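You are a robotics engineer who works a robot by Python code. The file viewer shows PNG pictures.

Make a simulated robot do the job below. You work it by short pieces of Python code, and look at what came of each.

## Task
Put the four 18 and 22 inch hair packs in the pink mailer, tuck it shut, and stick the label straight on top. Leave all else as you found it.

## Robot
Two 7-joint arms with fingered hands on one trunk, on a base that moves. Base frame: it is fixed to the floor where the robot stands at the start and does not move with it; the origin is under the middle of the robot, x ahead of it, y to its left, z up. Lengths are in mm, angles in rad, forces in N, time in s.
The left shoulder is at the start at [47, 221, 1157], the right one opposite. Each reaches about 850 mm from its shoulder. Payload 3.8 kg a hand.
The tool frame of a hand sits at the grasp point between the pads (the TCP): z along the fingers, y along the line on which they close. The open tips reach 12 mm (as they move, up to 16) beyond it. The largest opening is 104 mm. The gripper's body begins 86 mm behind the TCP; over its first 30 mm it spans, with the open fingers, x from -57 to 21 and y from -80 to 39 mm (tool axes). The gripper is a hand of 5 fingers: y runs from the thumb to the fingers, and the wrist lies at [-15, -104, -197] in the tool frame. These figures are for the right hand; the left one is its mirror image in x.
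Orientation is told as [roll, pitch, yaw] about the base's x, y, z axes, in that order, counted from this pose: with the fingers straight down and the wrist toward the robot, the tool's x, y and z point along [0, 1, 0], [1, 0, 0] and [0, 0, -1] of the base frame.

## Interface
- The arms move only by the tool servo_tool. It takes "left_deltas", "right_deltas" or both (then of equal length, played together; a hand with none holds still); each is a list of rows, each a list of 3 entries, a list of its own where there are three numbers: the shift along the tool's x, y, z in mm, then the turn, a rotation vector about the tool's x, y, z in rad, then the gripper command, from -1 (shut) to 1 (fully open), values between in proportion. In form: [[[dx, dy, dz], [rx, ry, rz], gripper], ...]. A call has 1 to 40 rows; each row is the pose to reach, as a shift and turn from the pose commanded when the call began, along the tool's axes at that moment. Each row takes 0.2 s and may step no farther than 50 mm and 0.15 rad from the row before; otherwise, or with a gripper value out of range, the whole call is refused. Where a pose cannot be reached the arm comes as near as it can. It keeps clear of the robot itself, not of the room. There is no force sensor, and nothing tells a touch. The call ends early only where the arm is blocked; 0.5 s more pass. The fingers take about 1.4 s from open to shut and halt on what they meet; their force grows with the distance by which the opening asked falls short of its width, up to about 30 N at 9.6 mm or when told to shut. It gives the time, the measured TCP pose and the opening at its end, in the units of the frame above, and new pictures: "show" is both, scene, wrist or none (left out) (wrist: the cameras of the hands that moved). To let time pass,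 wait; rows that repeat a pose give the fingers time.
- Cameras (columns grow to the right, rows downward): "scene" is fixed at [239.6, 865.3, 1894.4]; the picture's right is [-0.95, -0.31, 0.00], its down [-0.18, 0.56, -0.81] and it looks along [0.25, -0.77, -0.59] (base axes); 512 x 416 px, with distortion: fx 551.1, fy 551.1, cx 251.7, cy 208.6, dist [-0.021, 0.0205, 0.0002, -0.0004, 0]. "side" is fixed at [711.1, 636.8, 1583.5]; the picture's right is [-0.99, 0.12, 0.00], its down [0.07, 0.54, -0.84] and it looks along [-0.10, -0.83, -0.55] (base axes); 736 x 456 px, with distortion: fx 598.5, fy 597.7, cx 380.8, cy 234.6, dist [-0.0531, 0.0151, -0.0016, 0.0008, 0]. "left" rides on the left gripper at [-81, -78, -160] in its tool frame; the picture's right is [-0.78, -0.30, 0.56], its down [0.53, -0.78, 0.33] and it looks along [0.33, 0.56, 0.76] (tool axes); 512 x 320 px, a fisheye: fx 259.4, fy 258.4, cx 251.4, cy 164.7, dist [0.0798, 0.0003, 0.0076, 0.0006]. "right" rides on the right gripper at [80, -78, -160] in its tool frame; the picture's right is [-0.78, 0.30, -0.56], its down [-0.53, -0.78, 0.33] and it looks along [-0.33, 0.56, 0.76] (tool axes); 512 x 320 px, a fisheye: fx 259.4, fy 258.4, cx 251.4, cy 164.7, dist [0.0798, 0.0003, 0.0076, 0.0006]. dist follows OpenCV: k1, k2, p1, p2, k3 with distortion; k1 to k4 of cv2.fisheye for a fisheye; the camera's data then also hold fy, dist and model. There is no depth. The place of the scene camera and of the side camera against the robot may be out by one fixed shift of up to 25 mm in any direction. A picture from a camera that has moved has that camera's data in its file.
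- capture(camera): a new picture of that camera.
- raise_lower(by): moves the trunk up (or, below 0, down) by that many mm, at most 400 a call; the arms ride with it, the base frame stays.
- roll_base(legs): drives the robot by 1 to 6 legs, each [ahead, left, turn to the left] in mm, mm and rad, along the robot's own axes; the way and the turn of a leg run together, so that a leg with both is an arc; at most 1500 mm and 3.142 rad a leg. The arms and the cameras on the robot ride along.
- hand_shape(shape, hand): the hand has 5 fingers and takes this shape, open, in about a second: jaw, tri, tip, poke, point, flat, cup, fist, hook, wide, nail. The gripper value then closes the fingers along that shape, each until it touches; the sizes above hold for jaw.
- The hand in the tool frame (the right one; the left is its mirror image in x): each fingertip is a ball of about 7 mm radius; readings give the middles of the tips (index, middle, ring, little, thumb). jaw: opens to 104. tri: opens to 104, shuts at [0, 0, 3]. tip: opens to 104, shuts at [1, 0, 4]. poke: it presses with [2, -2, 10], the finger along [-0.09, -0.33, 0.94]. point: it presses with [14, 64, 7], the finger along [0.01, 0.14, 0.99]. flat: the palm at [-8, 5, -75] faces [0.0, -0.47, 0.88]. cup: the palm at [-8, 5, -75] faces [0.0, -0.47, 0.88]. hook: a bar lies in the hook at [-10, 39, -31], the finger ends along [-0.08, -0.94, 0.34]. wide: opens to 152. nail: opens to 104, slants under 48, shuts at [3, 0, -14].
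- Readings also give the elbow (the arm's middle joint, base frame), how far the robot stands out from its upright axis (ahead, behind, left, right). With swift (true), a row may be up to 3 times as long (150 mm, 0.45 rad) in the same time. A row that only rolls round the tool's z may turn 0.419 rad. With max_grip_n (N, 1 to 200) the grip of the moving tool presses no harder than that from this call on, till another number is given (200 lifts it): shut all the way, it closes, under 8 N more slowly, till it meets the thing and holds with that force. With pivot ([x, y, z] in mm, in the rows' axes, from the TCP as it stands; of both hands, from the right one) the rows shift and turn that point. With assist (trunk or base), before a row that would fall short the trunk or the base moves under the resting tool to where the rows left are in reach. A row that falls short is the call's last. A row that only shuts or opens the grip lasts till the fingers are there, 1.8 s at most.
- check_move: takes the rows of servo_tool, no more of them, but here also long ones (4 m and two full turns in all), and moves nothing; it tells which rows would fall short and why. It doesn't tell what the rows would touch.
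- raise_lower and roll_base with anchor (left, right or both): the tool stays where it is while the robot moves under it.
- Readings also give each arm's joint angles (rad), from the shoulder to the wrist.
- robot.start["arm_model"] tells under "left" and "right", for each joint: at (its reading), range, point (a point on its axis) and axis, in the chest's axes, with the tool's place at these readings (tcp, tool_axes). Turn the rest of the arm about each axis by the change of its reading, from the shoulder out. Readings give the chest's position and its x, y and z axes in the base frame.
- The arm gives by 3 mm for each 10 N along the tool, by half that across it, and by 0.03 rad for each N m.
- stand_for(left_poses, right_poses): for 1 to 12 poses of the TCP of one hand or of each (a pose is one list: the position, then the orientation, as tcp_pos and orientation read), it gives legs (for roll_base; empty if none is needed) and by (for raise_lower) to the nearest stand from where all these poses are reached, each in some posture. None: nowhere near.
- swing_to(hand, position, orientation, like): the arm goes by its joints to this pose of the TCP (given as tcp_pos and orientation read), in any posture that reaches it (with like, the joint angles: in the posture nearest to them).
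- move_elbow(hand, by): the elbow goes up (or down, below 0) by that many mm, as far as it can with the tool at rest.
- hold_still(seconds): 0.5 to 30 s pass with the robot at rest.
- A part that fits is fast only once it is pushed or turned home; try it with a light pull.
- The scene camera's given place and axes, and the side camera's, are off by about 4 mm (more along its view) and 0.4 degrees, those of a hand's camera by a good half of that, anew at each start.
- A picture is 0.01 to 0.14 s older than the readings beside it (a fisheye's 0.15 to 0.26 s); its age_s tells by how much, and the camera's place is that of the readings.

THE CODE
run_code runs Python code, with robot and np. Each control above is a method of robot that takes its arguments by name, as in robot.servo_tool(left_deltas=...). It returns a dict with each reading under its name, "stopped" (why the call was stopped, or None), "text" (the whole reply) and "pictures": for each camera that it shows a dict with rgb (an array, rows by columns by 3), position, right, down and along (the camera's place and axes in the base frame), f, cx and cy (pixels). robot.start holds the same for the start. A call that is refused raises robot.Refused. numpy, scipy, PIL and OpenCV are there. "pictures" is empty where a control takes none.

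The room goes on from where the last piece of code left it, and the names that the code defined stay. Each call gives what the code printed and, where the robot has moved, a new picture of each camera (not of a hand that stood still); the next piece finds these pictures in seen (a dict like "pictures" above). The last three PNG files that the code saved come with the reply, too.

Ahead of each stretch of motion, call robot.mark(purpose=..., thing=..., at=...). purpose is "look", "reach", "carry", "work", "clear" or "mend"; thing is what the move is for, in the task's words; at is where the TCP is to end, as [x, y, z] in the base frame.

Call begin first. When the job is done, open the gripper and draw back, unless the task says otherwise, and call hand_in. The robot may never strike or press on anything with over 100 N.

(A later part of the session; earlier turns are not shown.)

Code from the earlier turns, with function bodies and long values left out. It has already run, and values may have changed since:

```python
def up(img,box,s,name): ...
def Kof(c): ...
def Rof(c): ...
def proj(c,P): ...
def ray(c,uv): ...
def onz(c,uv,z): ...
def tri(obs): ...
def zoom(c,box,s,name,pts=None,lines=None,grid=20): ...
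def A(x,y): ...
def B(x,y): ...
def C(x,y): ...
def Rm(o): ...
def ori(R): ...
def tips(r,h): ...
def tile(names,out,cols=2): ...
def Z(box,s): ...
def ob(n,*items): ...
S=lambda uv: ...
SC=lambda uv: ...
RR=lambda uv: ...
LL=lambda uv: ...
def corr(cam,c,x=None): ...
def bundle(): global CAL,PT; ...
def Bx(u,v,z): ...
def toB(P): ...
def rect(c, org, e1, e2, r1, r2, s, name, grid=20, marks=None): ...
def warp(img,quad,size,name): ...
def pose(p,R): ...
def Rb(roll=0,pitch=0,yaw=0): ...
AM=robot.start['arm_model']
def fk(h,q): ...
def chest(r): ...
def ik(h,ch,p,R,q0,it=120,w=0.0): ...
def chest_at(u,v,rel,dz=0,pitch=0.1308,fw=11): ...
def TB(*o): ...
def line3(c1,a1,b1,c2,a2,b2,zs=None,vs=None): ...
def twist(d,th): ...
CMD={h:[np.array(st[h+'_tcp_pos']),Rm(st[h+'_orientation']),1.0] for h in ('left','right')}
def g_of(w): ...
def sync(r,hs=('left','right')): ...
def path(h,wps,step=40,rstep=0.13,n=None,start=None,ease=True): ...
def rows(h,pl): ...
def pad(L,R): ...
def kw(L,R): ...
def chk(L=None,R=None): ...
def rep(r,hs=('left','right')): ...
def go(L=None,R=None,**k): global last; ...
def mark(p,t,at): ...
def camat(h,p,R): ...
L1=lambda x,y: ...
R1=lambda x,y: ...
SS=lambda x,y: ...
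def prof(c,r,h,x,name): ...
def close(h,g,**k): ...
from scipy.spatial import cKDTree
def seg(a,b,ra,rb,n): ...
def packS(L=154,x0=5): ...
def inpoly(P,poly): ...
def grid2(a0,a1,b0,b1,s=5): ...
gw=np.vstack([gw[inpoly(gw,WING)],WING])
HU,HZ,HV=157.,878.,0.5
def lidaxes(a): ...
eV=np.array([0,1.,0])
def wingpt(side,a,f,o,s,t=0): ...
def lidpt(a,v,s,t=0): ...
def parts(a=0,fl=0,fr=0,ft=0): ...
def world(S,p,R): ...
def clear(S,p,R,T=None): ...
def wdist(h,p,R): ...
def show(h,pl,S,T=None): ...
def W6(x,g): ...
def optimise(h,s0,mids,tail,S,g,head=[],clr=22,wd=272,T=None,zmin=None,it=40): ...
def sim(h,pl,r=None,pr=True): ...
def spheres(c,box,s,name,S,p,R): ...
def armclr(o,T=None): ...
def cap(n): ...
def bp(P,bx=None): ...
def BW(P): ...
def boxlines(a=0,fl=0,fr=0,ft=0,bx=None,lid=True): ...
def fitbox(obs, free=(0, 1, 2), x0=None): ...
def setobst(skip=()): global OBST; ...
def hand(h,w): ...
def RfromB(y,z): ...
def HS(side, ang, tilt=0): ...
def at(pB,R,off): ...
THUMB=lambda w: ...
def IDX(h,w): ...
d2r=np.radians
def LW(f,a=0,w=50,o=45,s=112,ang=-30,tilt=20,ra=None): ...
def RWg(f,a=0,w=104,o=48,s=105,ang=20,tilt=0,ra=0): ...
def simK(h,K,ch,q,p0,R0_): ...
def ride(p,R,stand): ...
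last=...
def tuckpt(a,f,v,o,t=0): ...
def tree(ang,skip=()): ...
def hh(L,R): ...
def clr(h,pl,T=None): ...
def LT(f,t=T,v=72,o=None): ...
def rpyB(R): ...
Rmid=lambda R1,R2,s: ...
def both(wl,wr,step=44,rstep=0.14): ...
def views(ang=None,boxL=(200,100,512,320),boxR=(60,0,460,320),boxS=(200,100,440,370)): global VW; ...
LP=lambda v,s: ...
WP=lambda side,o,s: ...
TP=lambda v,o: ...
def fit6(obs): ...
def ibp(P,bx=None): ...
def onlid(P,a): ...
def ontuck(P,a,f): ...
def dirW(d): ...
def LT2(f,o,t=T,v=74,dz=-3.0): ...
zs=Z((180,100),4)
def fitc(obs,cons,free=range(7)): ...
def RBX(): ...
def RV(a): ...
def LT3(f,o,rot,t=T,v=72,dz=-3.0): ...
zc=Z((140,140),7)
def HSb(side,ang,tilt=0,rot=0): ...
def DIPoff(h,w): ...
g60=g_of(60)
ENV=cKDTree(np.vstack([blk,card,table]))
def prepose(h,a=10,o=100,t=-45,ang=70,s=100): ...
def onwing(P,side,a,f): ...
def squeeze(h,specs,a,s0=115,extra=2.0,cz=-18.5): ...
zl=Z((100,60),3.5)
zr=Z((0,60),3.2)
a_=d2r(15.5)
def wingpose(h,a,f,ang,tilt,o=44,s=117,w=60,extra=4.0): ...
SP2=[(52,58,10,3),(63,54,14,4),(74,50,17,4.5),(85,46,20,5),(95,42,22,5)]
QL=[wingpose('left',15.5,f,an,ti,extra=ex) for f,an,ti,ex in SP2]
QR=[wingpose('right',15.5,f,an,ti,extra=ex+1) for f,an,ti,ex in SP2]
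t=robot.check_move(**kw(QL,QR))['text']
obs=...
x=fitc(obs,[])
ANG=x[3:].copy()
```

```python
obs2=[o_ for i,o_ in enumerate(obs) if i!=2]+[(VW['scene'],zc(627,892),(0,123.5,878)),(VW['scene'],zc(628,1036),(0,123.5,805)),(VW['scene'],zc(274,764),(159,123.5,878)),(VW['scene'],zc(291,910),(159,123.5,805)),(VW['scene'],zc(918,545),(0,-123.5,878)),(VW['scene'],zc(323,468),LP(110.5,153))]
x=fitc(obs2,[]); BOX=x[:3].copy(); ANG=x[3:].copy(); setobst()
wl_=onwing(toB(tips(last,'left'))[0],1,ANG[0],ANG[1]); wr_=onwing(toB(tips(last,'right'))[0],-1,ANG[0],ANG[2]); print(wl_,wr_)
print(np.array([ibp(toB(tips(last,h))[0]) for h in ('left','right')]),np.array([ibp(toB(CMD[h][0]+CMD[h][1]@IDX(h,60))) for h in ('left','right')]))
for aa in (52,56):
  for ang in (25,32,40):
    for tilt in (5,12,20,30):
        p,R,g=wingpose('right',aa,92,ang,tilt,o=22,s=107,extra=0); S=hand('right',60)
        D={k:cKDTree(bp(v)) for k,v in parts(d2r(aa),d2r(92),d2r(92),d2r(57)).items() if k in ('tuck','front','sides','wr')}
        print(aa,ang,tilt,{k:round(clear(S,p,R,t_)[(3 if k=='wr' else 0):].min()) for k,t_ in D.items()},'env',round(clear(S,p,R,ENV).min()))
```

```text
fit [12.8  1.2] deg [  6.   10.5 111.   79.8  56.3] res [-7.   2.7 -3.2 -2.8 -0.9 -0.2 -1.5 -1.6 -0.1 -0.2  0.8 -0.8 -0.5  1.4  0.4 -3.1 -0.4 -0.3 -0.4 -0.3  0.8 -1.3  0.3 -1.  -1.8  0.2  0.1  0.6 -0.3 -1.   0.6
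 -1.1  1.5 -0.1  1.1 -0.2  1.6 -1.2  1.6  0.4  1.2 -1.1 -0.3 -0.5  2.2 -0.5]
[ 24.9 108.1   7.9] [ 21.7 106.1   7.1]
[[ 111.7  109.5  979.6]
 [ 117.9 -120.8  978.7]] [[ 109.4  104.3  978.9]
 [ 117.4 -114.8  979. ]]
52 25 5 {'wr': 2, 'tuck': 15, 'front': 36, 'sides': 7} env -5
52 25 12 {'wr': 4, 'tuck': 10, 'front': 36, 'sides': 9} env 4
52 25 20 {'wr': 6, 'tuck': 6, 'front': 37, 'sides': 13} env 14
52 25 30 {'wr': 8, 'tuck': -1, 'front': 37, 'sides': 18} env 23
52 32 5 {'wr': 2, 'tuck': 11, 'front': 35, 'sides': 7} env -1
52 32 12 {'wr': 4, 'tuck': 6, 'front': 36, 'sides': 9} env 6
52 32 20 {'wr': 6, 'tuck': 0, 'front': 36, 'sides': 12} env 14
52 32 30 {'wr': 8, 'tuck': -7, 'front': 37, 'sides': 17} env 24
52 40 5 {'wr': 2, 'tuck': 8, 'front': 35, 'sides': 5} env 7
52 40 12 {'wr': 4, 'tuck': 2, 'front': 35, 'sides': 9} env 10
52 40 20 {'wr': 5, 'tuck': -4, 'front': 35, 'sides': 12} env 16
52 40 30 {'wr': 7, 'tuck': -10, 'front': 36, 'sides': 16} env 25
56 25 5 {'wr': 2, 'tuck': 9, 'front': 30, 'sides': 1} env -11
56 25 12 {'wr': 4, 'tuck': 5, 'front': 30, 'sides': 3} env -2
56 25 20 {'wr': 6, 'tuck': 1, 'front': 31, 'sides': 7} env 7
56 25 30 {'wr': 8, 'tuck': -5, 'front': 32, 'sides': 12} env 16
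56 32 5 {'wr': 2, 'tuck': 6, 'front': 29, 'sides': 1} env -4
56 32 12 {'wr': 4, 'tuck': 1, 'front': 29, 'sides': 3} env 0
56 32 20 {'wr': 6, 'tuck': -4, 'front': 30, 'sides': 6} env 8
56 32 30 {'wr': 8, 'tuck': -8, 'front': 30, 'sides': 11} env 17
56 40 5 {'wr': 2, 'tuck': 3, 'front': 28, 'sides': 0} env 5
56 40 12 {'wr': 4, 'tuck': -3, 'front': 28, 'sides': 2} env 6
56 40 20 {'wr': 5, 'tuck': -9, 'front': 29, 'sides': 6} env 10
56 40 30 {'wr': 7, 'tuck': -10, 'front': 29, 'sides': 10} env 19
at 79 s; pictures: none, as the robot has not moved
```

```python
a0=ANG[0]; hinge=np.array([HU,0,HZ])
def dragpose(h,a,dv,ang,tilt,c0,do=0):
    side=1 if h=='left' else -1; e0,n0=lidaxes(a0); e,n=lidaxes(d2r(a)); d=c0-hinge
    P=hinge+e*(d@e0)+n*(d@n0+do)+eV*(c0[1]-side*dv); R=HSb(side,ang,tilt)
    return at(bp(P),R,IDX(h,60)),R,g60
C0={h:ibp(toB(CMD[h][0]+CMD[h][1]@IDX(h,60))) for h in ('left','right')}
SP3=[(11,.7,41,22),(15,1,40,21.5),(22,1,38,21),(30,1,36,20),(38,1,33.5,19),(46,1,31,18),(53,1,29,17.5)]
QL=[dragpose('left',a,2.5*k,an,ti,C0['left']) for a,k,an,ti in SP3]; QR=[dragpose('right',a,5.5*k,an,ti,C0['right']) for a,k,an,ti in SP3]
for (a,_,_,_),l_,r_ in zip(SP3,QL,QR):
    D={k:cKDTree(bp(v)) for k,v in parts(d2r(a),d2r(115),d2r(92),d2r(57)).items() if k in ('tuck','front','sides')}
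    print(a,[{k:round(clear(hand(h,60),*x_[:2],t_).min()) for k,t_ in D.items()} for h,x_ in (('left',l_),('right',r_))],clr('right',[r_],ENV),clr('left',[l_],ENV),hh([l_],[r_]))
o=sim('left',QL); t=robot.check_move(**kw(QL,QR))['text']; print(t)
```

```text
11 [{'tuck': 42, 'front': 87, 'sides': 55}, {'tuck': 41, 'front': 92, 'sides': 57}] [71.5] [126.7] [107.9]
15 [{'tuck': 41, 'front': 83, 'sides': 51}, {'tuck': 40, 'front': 88, 'sides': 53}] [68.4] [122.7] [107.4]
22 [{'tuck': 39, 'front': 75, 'sides': 44}, {'tuck': 35, 'front': 82, 'sides': 47}] [61.] [115.] [111.5]
30 [{'tuck': 29, 'front': 62, 'sides': 33}, {'tuck': 25, 'front': 71, 'sides': 38}] [50.6] [104.2] [115.5]
38 [{'tuck': 20, 'front': 48, 'sides': 21}, {'tuck': 15, 'front': 58, 'sides': 27}] [38.7] [92.] [120.8]
46 [{'tuck': 11, 'front': 36, 'sides': 9}, {'tuck': 6, 'front': 46, 'sides': 17}] [25.8] [78.4] [126.2]
53 [{'tuck': 2, 'front': 29, 'sides': 1}, {'tuck': -3, 'front': 35, 'sides': 9}] [14.2] [65.9] [130.6]
[0.56, 0.46, -0.91, 2.19, -0.51, -1.5, 2.42] 0 elb [-195.9  435.6  916.2] wr [-127.7  135.9 1034.3]
[0.54, 0.48, -0.92, 2.21, -0.52, -1.48, 2.43] 0 elb [-200.1  440.9  915.3] wr [-134.3  138.9 1029. ]
[0.51, 0.51, -0.93, 2.24, -0.53, -1.45, 2.46] 0 elb [-207.4  452.1  914.8] wr [-144.6  146.4 1019.8]
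[0.47, 0.55, -0.96, 2.26, -0.57, -1.4, 2.5] 0 elb [-216.2  464.4  914.8] wr [-155.3  154.  1006.3]
[0.43, 0.6, -0.97, 2.27, -0.6, -1.33, 2.55] 0 elb [-224.6  478.8  916.9] wr [-163.6  163.9  991.1]
[0.4, 0.64, -0.99, 2.27, -0.63, -1.26, 2.6] 0 elb [-232.1  492.4  920.2] wr [-169.6  173.7  974.7]
[0.37, 0.68, -1.01, 2.27, -0.66, -1.2, 2.64] 0 elb [-237.4  502.2  923.3] wr [-173.   181.4  960.7]
every row is in reach
left fingertips at the last pose, as now bent (base frame): [[676.0, -173.0, 921.0], [675.0, -167.0, 905.0], [673.0, -159.0, 891.0], [669.0, -144.0, 881.0], [606.0, -195.0, 916.0]]
right fingertips at the last pose, as now bent (base frame): [[648.0, -381.0, 927.0], [646.0, -386.0, 911.0], [640.0, -393.0, 896.0], [633.0, -407.0, 885.0], [589.0, -337.0, 921.0]]
at 79 s; pictures: scene, side
```

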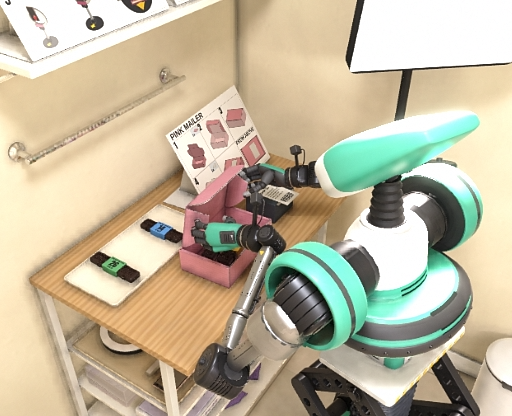

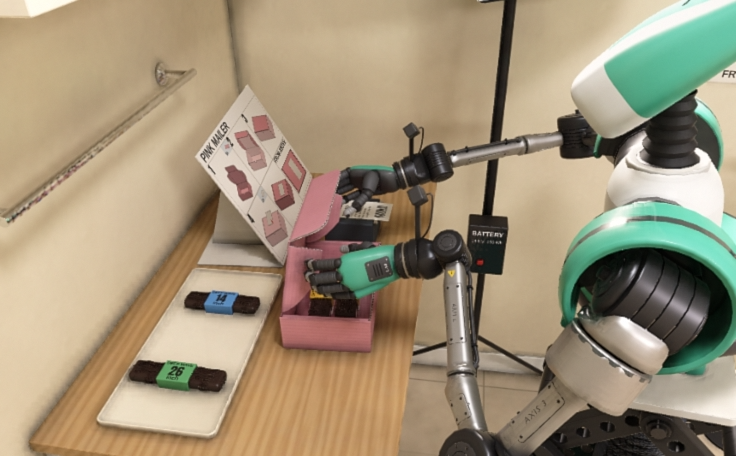

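```python
SP3=[(11,.7,41,22),(15,1,39,21.5),(22,1,36,21),(31,1,33,20.5)]
QL=[dragpose('left',a,2.5*k,an,ti,C0['left']) for a,k,an,ti in SP3]; QR=[dragpose('right',a,5.5*k,an,ti,C0['right']) for a,k,an,ti in SP3]
mark('work','lid of the pink mailer',dragpose('left',52,2.5,22,23,C0['left'])[0])
r=go(QL,QR); print(r['left_fingertips'],r['right_fingertips'])
VW={k:cap(k) for k in ('side','scene','left','right')}; an=np.radians([31,113,92,57])
zoom(VW['side'],(220,130,440,380),4.5,'a.png',lines=boxlines(*an));zoom(VW['scene'],(140,140,300,300),7,'b.png',lines=boxlines(*an));zoom(VW['right'],(0,60,412,320),3.2,'c.png',lines=boxlines(*an))
```

```text
t 79.8 stopped None
left B [ 45.   82.  952.3] rpy [-1.209, 0.001, 0.682] err [-2.4 -1.7  0.7] open 59.9 q [0.46, 0.59, -0.95, 2.29, -0.52, -1.36, 2.48] elb [-216.2  476.9  919.8]
right B [ 73.2 -97.6 956.4] rpy [1.22, 0.002, -0.477] err [-0.4 -2.3  2. ] open 59.4 q [1.02, 1.16, -1.22, 1.92, 0.67, -0.13, 1.93] elb [-409.2 -343.4 1072.7]
[[-5.6, 38.0, 3.7], [9.8, 36.9, 4.5], [27.0, 37.2, -0.2], [41.7, 38.5, -12.1], [-0.2, -38.4, 2.9]] [[5.7, 35.5, 4.0], [-11.4, 36.8, 4.1], [-28.2, 35.8, -0.6], [-43.2, 39.9, -12.2], [-0.8, -38.0, 2.6]]
at 80 s; pictures: scene, right, left, side, a.png, b.png, c.png
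```

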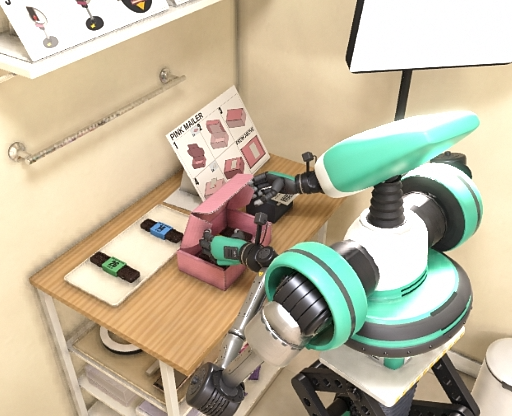

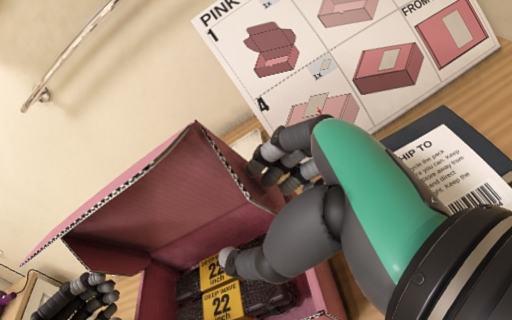

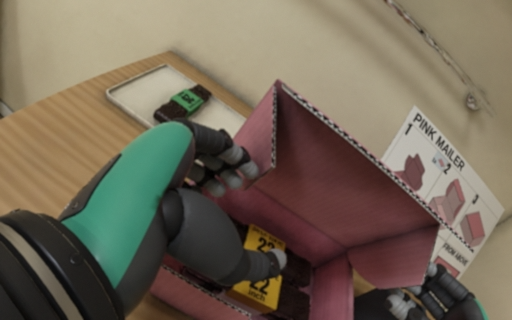

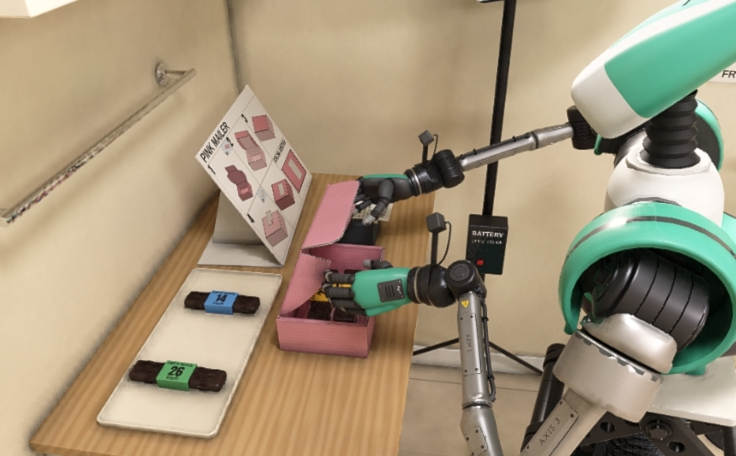

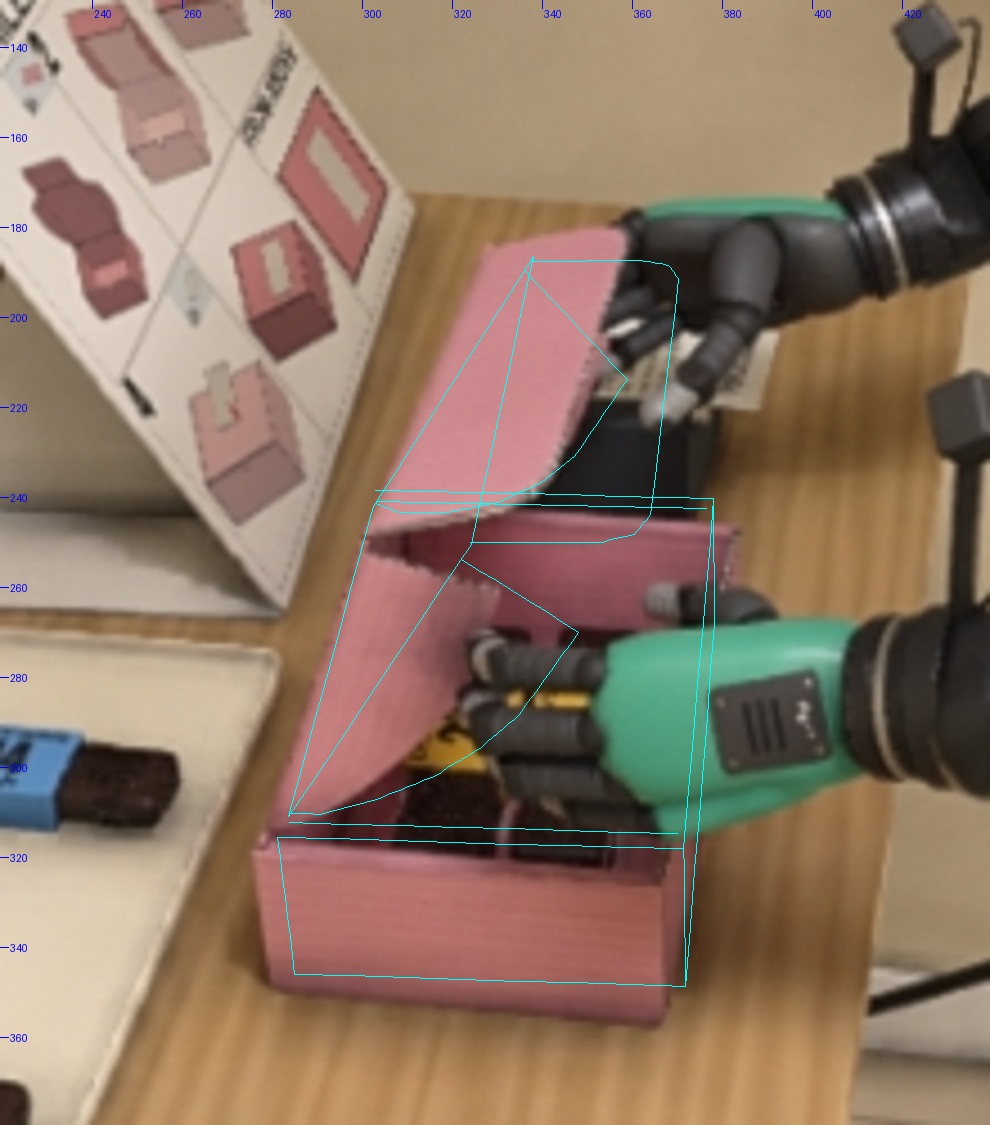

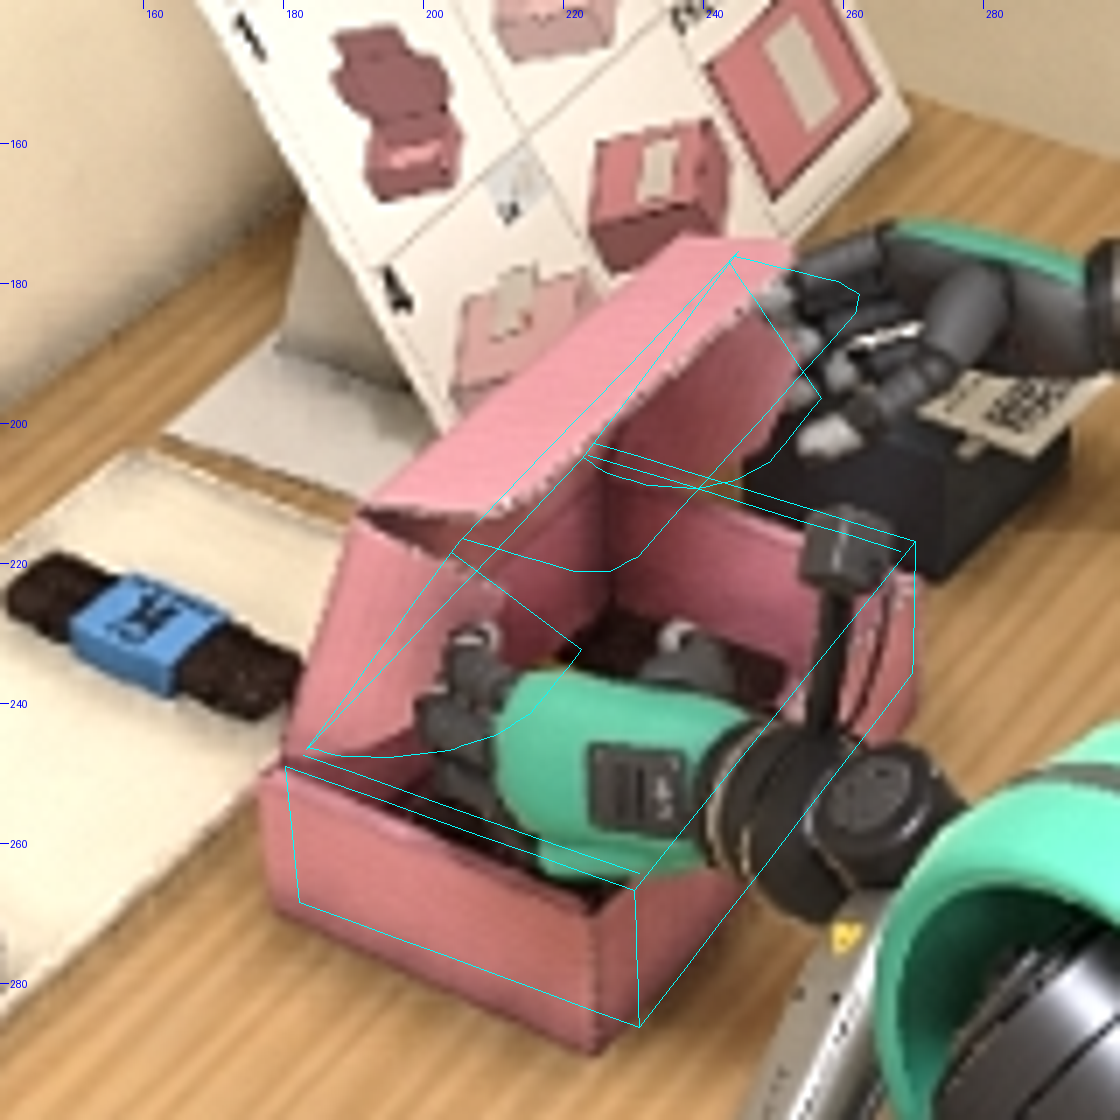

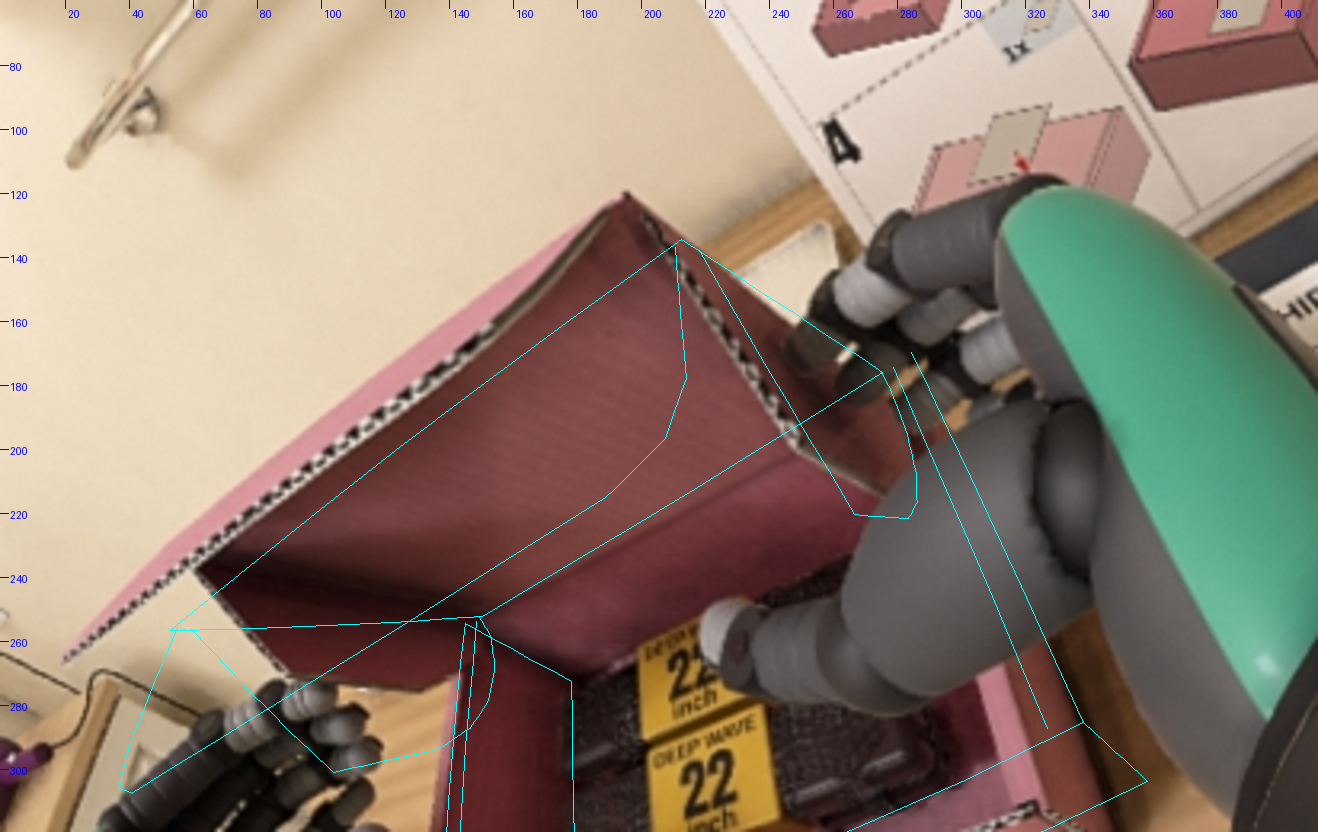

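```python
zs2=Z((220,130),4.5); zr=Z((0,60),3.2)
obs=[(VW['right'],zr(627,193),LP(-110.5,153)),(VW['right'],zr(196,571),LP(110.5,153)),(VW['right'],zr(798,448),WP(-1,65,124)),(VW['right'],zr(293,680),WP(1,65,124)),(VW['right'],zr(66,660),TP(102,60)),(VW['right'],zr(478,616),LP(110.5,0)),
(VW['side'],zs2(740,526),(0,-123.5,878)),(VW['side'],zs2(662,1025),(0,123.5,805)),(VW['side'],zs2(271,991),(159,123.5,805)),(VW['side'],zs2(254,851),(159,123.5,878)),(VW['side'],zs2(662,888),(0,123.5,878)),(VW['side'],zs2(364,543),LP(110.5,153)),(VW['side'],zs2(489,245),LP(-110.5,153)),(VW['side'],zs2(626,235),TP(-102,60)),(VW['side'],zs2(499,587),WP(1,65,124)),
(VW['scene'],zc(592,918),(0,123.5,878)),(VW['scene'],zc(596,1056),(0,123.5,805)),(VW['scene'],zc(256,786),(159,123.5,878)),(VW['scene'],zc(272,913),(159,123.5,805)),(VW['scene'],zc(357,510),LP(110.5,153)),(VW['scene'],zc(683,238),LP(-110.5,153))]
x=fitc(obs,[]); BOX=x[:3].copy(); ANG=x[3:].copy(); setobst()
print(np.array([onwing(p,1,ANG[0],ANG[1]) for p in toB(tips(last,'left'))[:4]]),np.array([onwing(p,-1,ANG[0],ANG[2]) for p in toB(tips(last,'right'))[:4]]))
print(np.array([ibp(toB(tips(last,h))[0]) for h in ('left','right')]))
zoom(VW['side'],(220,130,440,380),4.5,'a.png',lines=boxlines(*ANG));zoom(VW['left'],(150,60,512,320),3.8,'b.png',lines=boxlines(*ANG));zoom(VW['right'],(0,60,412,320),3.2,'c.png',lines=boxlines(*ANG))
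```

```text
fit [ 9.9 14.7] deg [  1.4  20.2 124.8  77.8  55.9] res [ -5.8   3.2 -10.5  -6.8  -0.4  -0.4  -2.3  -1.1  -0.3   1.2  -1.4  -1.8  -0.9  -0.6  -0.2  -1.1   0.2  -1.3  -0.   -0.6  -0.8  -1.3   1.7  -1.7   0.5   0.5
  -0.8  -0.4   1.6   0.1  -0.4  -0.5  -0.1  -0.5   0.3  -2.2   0.2  -1.    0.9  -0.2   0.8  -0.6]
[[ 58.3 103.4  11.6]
 [ 63.6  90.9  19.1]
 [ 67.6  79.5  32.2]
 [ 69.4  73.7  50.1]] [[32.4 98.8  7.3]
 [40.6 84.3 11.3]
 [52.5 73.  17.4]
 [63.1 65.  31.5]]
[[  70.1   87.3  956.2]
 [  94.5 -124.   960.3]]
at 80 s; pictures: a.png, b.png, c.png
```

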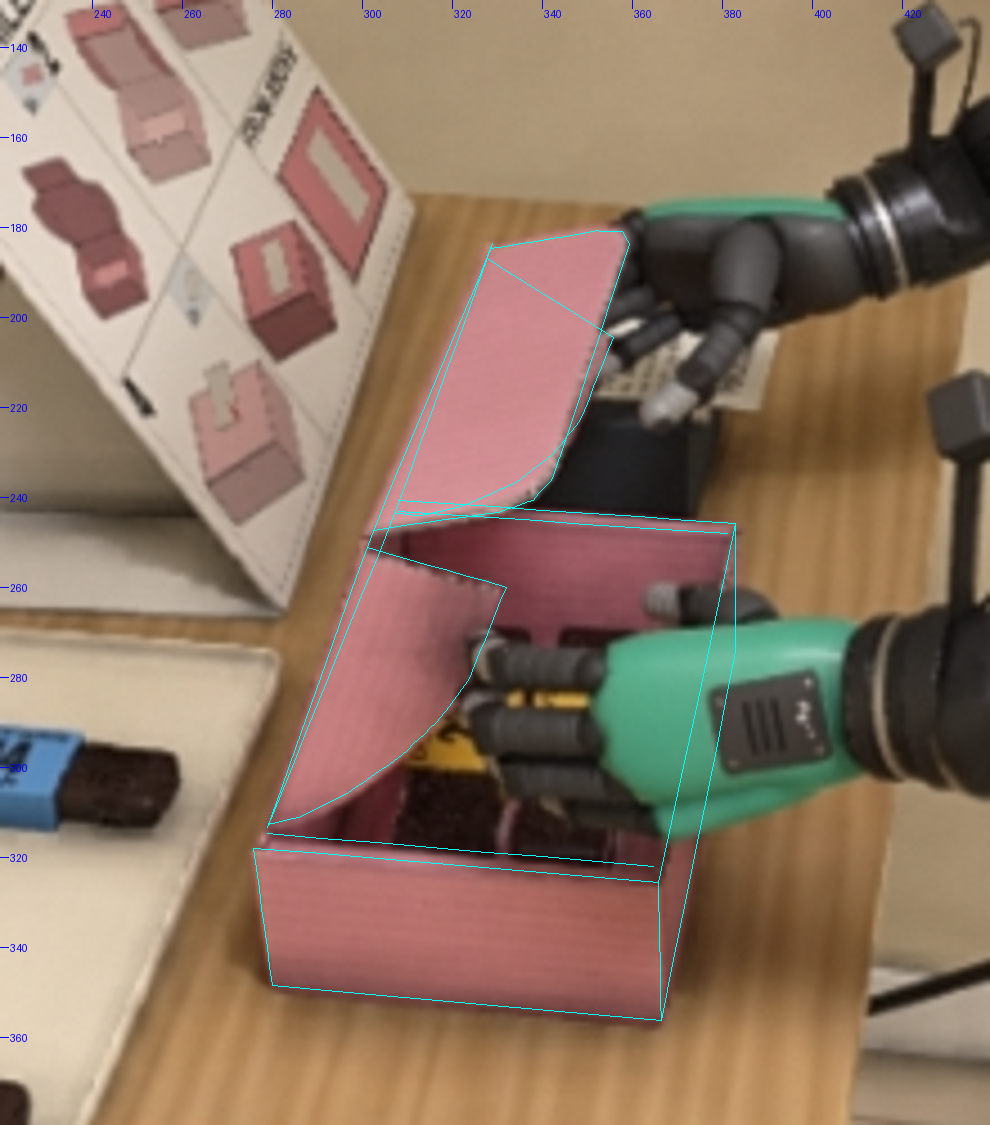

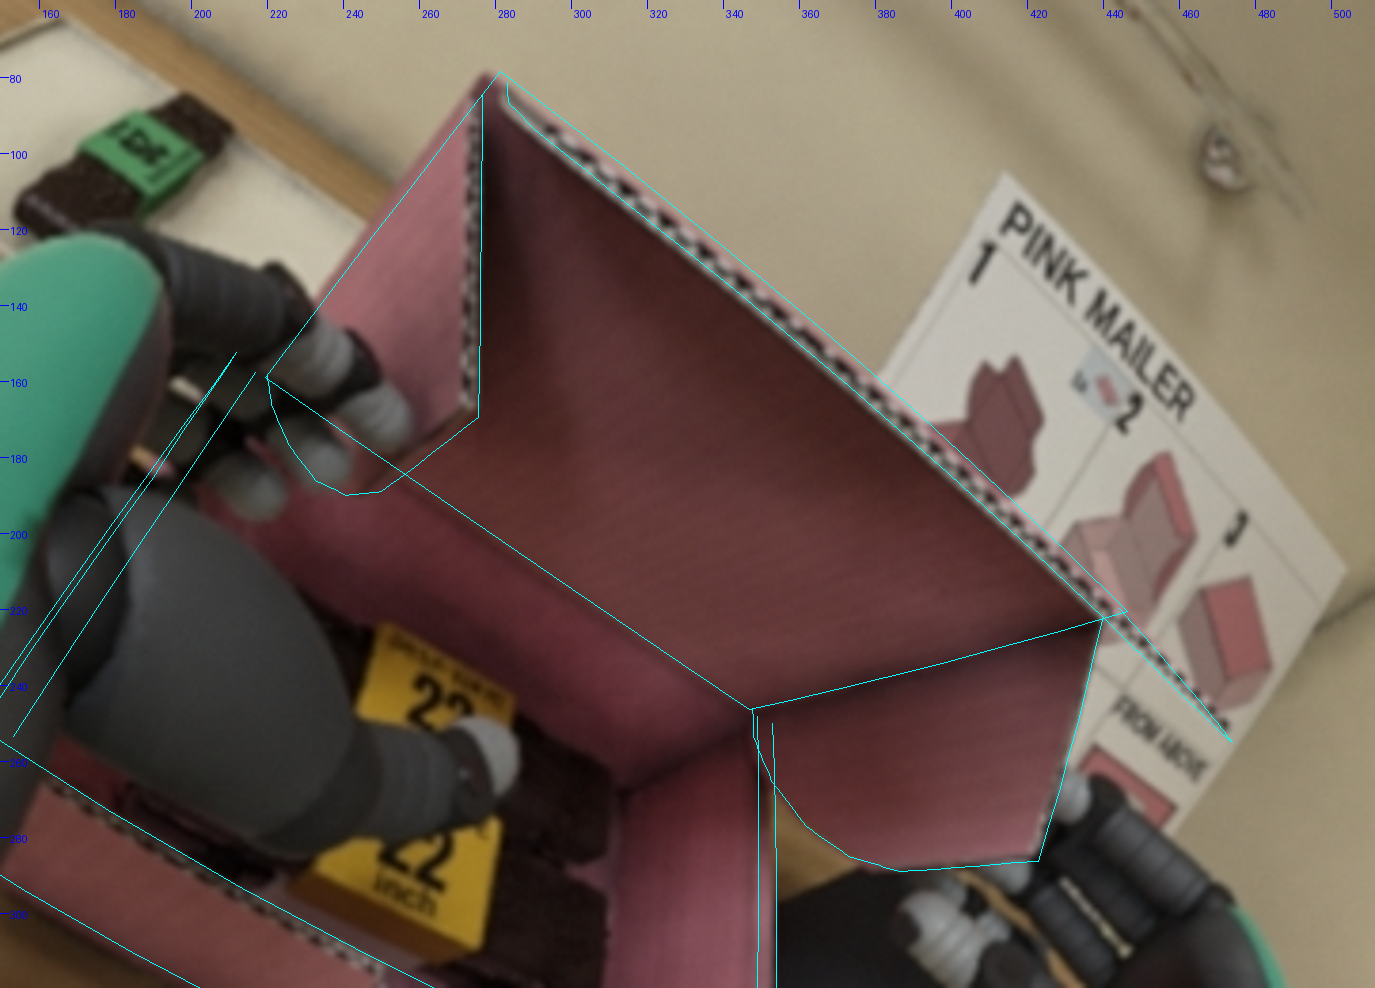

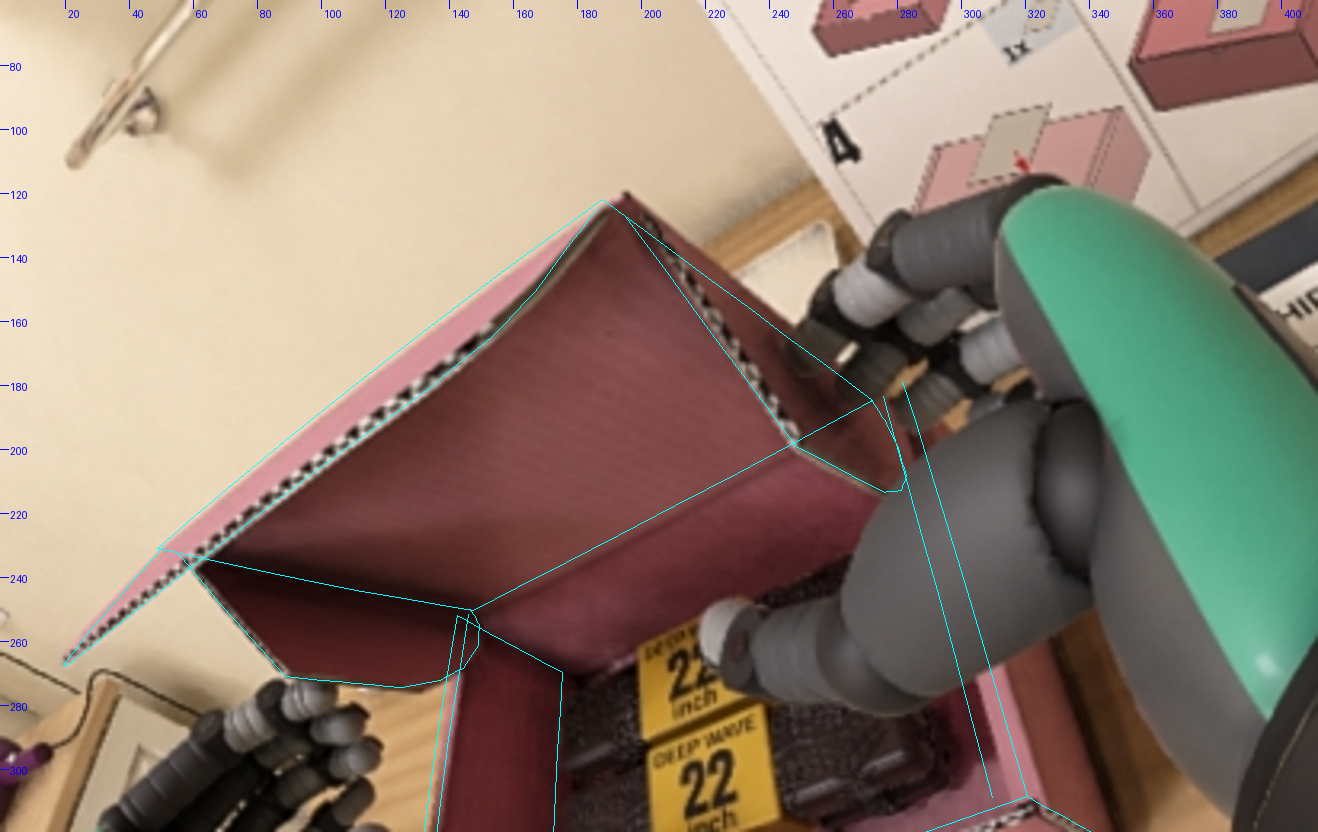

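```python
wC=28; gC=g_of(wC)
def corner(a,f=92,o=25,s=112,ang=-35,tilt=15,t=8.5,w=wC,rot=None):
    R=HSb(1,ang,tilt,a if rot is None else rot)
    return at(bp(wingpt(1,d2r(a),d2r(f),o,s,t)),R,THUMB(w)),R,g_of(w)
def tipsof(h,w): 
    y=w/2+6.7; s=-1 if h=='left' else 1
    return np.array([[6*s,y,4],[-11*s,y,4],[-27.5*s,y+1,0.3],[-42.5*s,y+2,-12.5],[0,-y-.6,3]])
for tilt in (0,10,20):
    p,R,g=corner(12,tilt=tilt); print(tilt,[onlid(q,d2r(12)) for q in toB(p+tipsof('left',wC)@R.T)[:4]])
ch=chest(last)
for tilt0,tilt1 in ((10,10),(20,10),(20,20)):
  for seed in ([0.9,0.8,-1.2,1.4,-0.4,0.7,2.7],[0.5,0.7,-0.9,1.4,-0.6,0.7,2.7]):
    q=seed; print(tilt0,tilt1)
    for a in (12,30,45,60):
        p,R,g=corner(a,tilt=tilt0+(tilt1-tilt0)*(a-12)/48); q,e,pts=ik('left',ch,p,R,q); print('  ',a,np.round(q,2).tolist(),round(e),toB(pts[3]),toB(pts[5]),clr('left',[(p,R,g)],ENV))
```

```text
0 [array([ 93. , 118. ,   8.4]), array([ 93. , 101. ,   8.4]), array([95.4, 84.5, 11.3]), array([105.3,  69.5,  19.5])]
10 [array([ 92.1, 117.7,   7.8]), array([ 94.5, 100.9,   9.5]), array([99.3, 85.3, 14. ]), array([111.2,  72.8,  23.6])]
20 [array([ 91.4, 117.2,   7.2]), array([ 96.1, 101.2,  10.6]), array([103. ,  87. ,  16.6]), array([116.5,  77.3,  27.3])]
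10 10
   12 [1.13, 0.89, -1.14, 1.35, -0.42, 0.82, 2.8] 0 [-123.9  520.2 1054.7] [ 152.2  346.1 1011.4] [140.6]
   30 [0.99, 0.97, -1.04, 1.55, -0.42, 0.7, 2.48] 0 [-147.9  543.8 1044.5] [ 111.3  345.1 1002.8] [139.3]
   45 [0.83, 1.0, -0.94, 1.66, -0.42, 0.63, 2.17] 0 [-167.8  555.7 1031.3] [ 80.7 344.4 986.2] [125.8]
   60 [0.67, 0.99, -0.83, 1.73, -0.42, 0.6, 1.84] 0 [-187.5  560.3 1013. ] [ 55.4 343.8 962.2] [98.7]
10 10
   12 [0.96, 0.81, -0.86, 1.35, -0.67, 0.88, 2.94] 0 [-133.1  509.9 1023.5] [ 152.2  346.1 1011.4] [140.6]
   30 [0.8, 0.88, -0.77, 1.55, -0.69, 0.76, 2.64] 0 [-159.3  532.5 1011.4] [ 111.3  345.1 1002.8] [139.3]
   45 [0.65, 0.9, -0.68, 1.66, -0.7, 0.7, 2.35] 0 [-181.7  543.   997.3] [ 80.7 344.4 986.2] [125.8]
   60 [0.5, 0.87, -0.58, 1.73, -0.71, 0.68, 2.04] 0 [-204.6  545.2  978.5] [ 55.3 343.8 962.2] [98.7]
20 10
   12 [1.24, 0.95, -1.23, 1.45, -0.56, 0.72, 2.89] 0 [-123.8  532.6 1077.7] [ 141.5  340.5 1044.2] [146.2]
   30 [1.04, 1.02, -1.1, 1.63, -0.5, 0.59, 2.53] 0 [-150.   554.1 1059.2] [  99.   342.  1020.5] [143.1]
   45 [0.85, 1.03, -0.96, 1.71, -0.44, 0.56, 2.18] 0 [-169.8  561.5 1037.9] [ 72.5 343.  993.2] [125.8]
   60 [0.67, 0.99, -0.84, 1.73, -0.41, 0.6, 1.84] 0 [-187.2  560.6 1013.7] [ 55.3 343.8 962.2] [98.7]
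20 10
   12 [1.1, 0.91, -1.03, 1.45, -0.73, 0.77, 2.98] 0 [-129.2  527.6 1054.9] [ 141.6  340.5 1044.2] [146.2]
   30 [0.9, 0.97, -0.91, 1.63, -0.68, 0.64, 2.64] 0 [-157.   548.6 1036.8] [  99.   342.  1020.5] [143.1]
   45 [0.71, 0.97, -0.78, 1.71, -0.63, 0.61, 2.31] 0 [-178.7  554.8 1015.4] [ 72.5 343.  993.2] [125.8]
   60 [0.55, 0.92, -0.66, 1.73, -0.61, 0.64, 1.97] 0 [-198.6  551.5  990.6] [ 55.3 343.8 962.2] [98.7]
20 20
   12 [1.24, 0.95, -1.23, 1.45, -0.56, 0.72, 2.89] 0 [-123.8  532.6 1077.7] [ 141.5  340.5 1044.2] [146.2]
   30 [1.08, 1.05, -1.14, 1.68, -0.57, 0.53, 2.57] 0 [-151.1  559.3 1067.9] [  91.1  339.3 1030.6] [145.5]
   45 [0.88, 1.09, -1.0, 1.81, -0.53, 0.42, 2.23] 0 [-173.9  572.2 1051. ] [  53.9  338.4 1007.8] [125.8]
   60 [0.61, 1.06, -0.81, 1.88, -0.49, 0.38, 1.82] 0 [-199.4  575.3 1022. ] [ 23.9 337.7 976.1] [98.6]
20 20
   12 [1.1, 0.91, -1.03, 1.45, -0.73, 0.77, 2.98] 0 [-129.2  527.6 1054.9] [ 141.6  340.5 1044.2] [146.2]
   30 [0.93, 1.01, -0.94, 1.68, -0.75, 0.58, 2.69] 0 [-157.6  554.6 1045.5] [  91.1  339.3 1030.6] [145.5]
   45 [0.74, 1.04, -0.83, 1.81, -0.73, 0.47, 2.37] 0 [-181.9  567.2 1030.1] [  53.9  338.4 1007.8] [125.8]
   60 [0.5, 1.0, -0.66, 1.88, -0.71, 0.42, 1.99] 0 [-209.4  568.7 1002.2] [ 23.9 337.7 976.1] [98.6]
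at 80 s; pictures: none, as the robot has not moved
```

```python
import inspect
views(ANG)
print(BOX,ANG)
```

```text
[ 9.9 14.7  0. ] [0.4 2.2 1.4 1. ]
at 80 s; pictures: a.png, b.png, c.png
```

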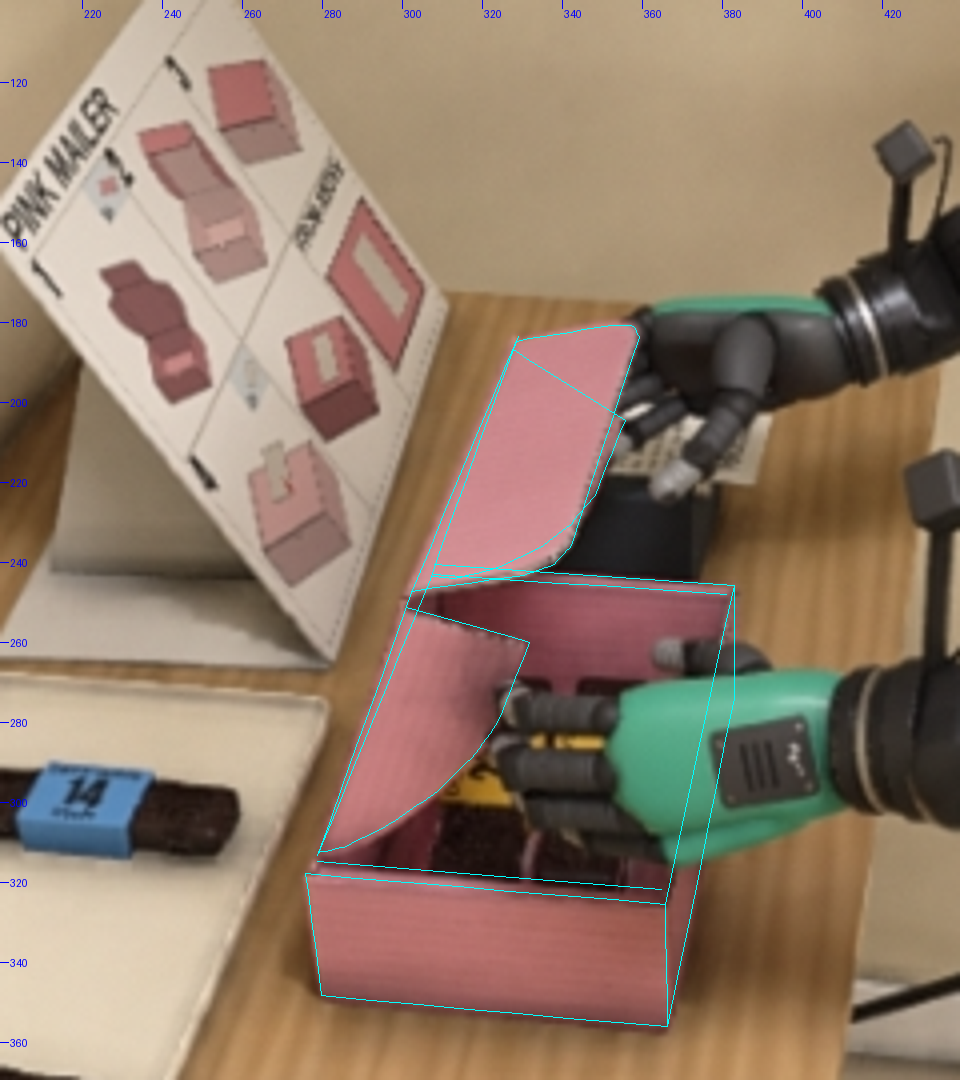

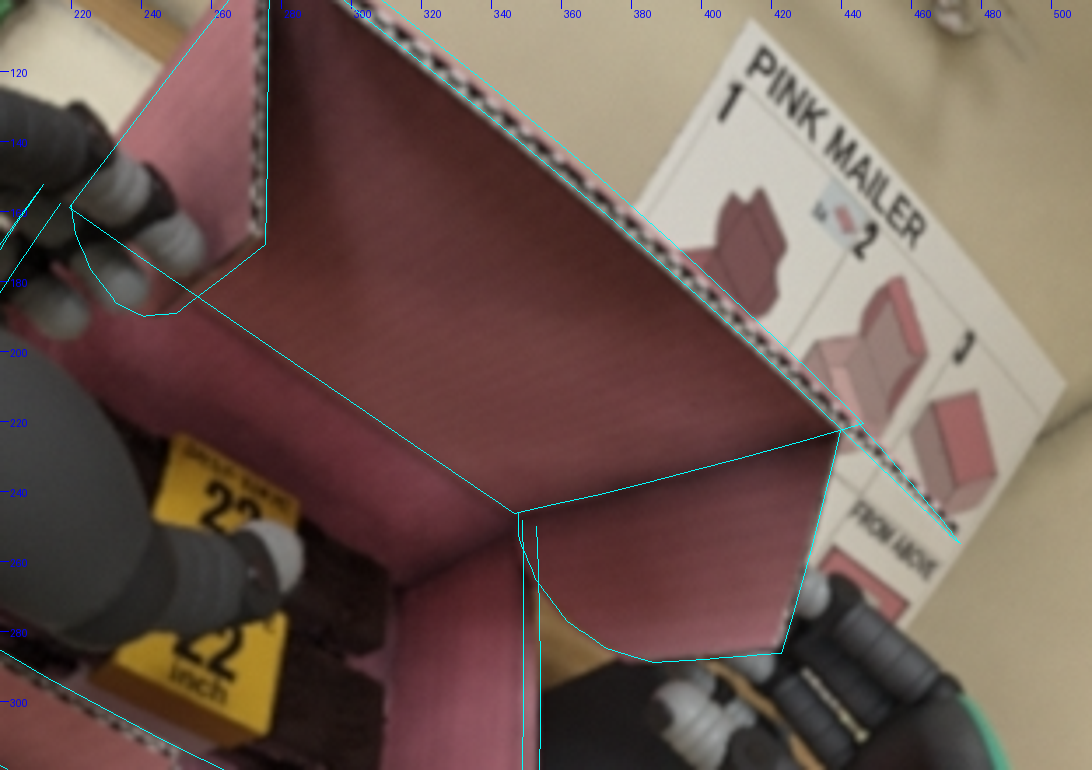

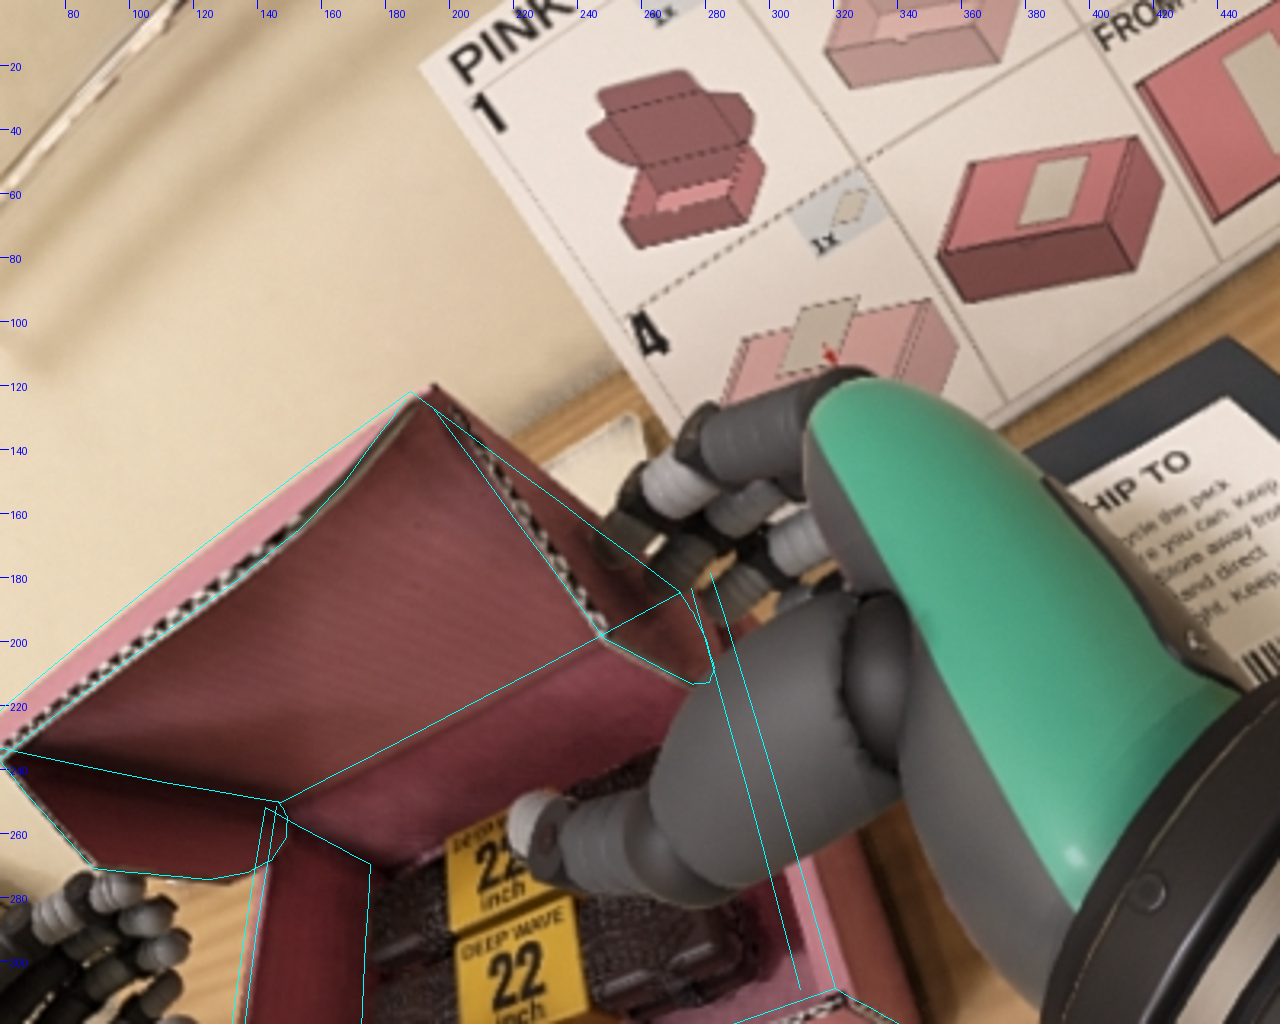

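```python
np.set_printoptions(precision=2,suppress=True,linewidth=200)
for h in ('left','right'):
    p,R,g=CMD[h]; RB=np.array([toB(BW([0,0,0])+R[:,i])for i in range(3)])
    print(h,toB(p),g,RB.round(2).tolist())
    print(ibp(toB(tips(last,h))).round(1))
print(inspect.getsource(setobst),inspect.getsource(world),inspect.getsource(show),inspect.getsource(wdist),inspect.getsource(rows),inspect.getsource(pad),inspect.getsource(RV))
print(AM['left']['range'])
print(gw.min(0),gw.max(0))
for s in range(0,155,10):
    m=np.abs(gw[:,1]-s)<2.6
    print(s,gw[m,0].max() if m.any() else None,end='; ')
```

```text
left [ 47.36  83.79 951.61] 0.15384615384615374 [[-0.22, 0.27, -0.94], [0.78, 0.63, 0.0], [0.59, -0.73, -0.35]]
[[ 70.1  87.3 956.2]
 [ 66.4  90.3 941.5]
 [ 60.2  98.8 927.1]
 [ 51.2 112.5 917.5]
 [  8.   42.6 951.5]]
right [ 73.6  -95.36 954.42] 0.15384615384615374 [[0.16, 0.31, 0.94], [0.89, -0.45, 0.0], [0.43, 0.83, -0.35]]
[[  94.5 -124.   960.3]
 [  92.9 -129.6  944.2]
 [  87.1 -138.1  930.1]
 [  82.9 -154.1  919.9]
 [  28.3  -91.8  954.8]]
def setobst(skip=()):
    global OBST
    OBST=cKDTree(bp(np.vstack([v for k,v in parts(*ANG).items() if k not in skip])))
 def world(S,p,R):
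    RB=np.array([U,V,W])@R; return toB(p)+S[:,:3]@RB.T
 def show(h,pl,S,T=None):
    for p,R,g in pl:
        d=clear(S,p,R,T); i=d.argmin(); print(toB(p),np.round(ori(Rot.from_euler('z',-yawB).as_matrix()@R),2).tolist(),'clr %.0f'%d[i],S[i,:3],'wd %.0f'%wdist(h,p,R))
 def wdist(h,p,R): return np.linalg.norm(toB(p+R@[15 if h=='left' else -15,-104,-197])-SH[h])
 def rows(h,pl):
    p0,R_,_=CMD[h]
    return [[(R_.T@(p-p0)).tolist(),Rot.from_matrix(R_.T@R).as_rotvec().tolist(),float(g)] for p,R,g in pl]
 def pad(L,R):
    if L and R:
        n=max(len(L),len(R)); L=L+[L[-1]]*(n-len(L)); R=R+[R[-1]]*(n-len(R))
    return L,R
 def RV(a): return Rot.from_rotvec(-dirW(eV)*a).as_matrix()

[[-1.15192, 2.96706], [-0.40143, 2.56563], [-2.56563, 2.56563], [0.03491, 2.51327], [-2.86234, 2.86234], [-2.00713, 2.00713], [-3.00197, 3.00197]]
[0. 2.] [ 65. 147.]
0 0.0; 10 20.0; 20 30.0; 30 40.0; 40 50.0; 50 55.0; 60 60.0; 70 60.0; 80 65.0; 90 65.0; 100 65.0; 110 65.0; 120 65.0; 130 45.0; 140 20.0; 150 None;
at 80 s; pictures: none, as the robot has not moved
```

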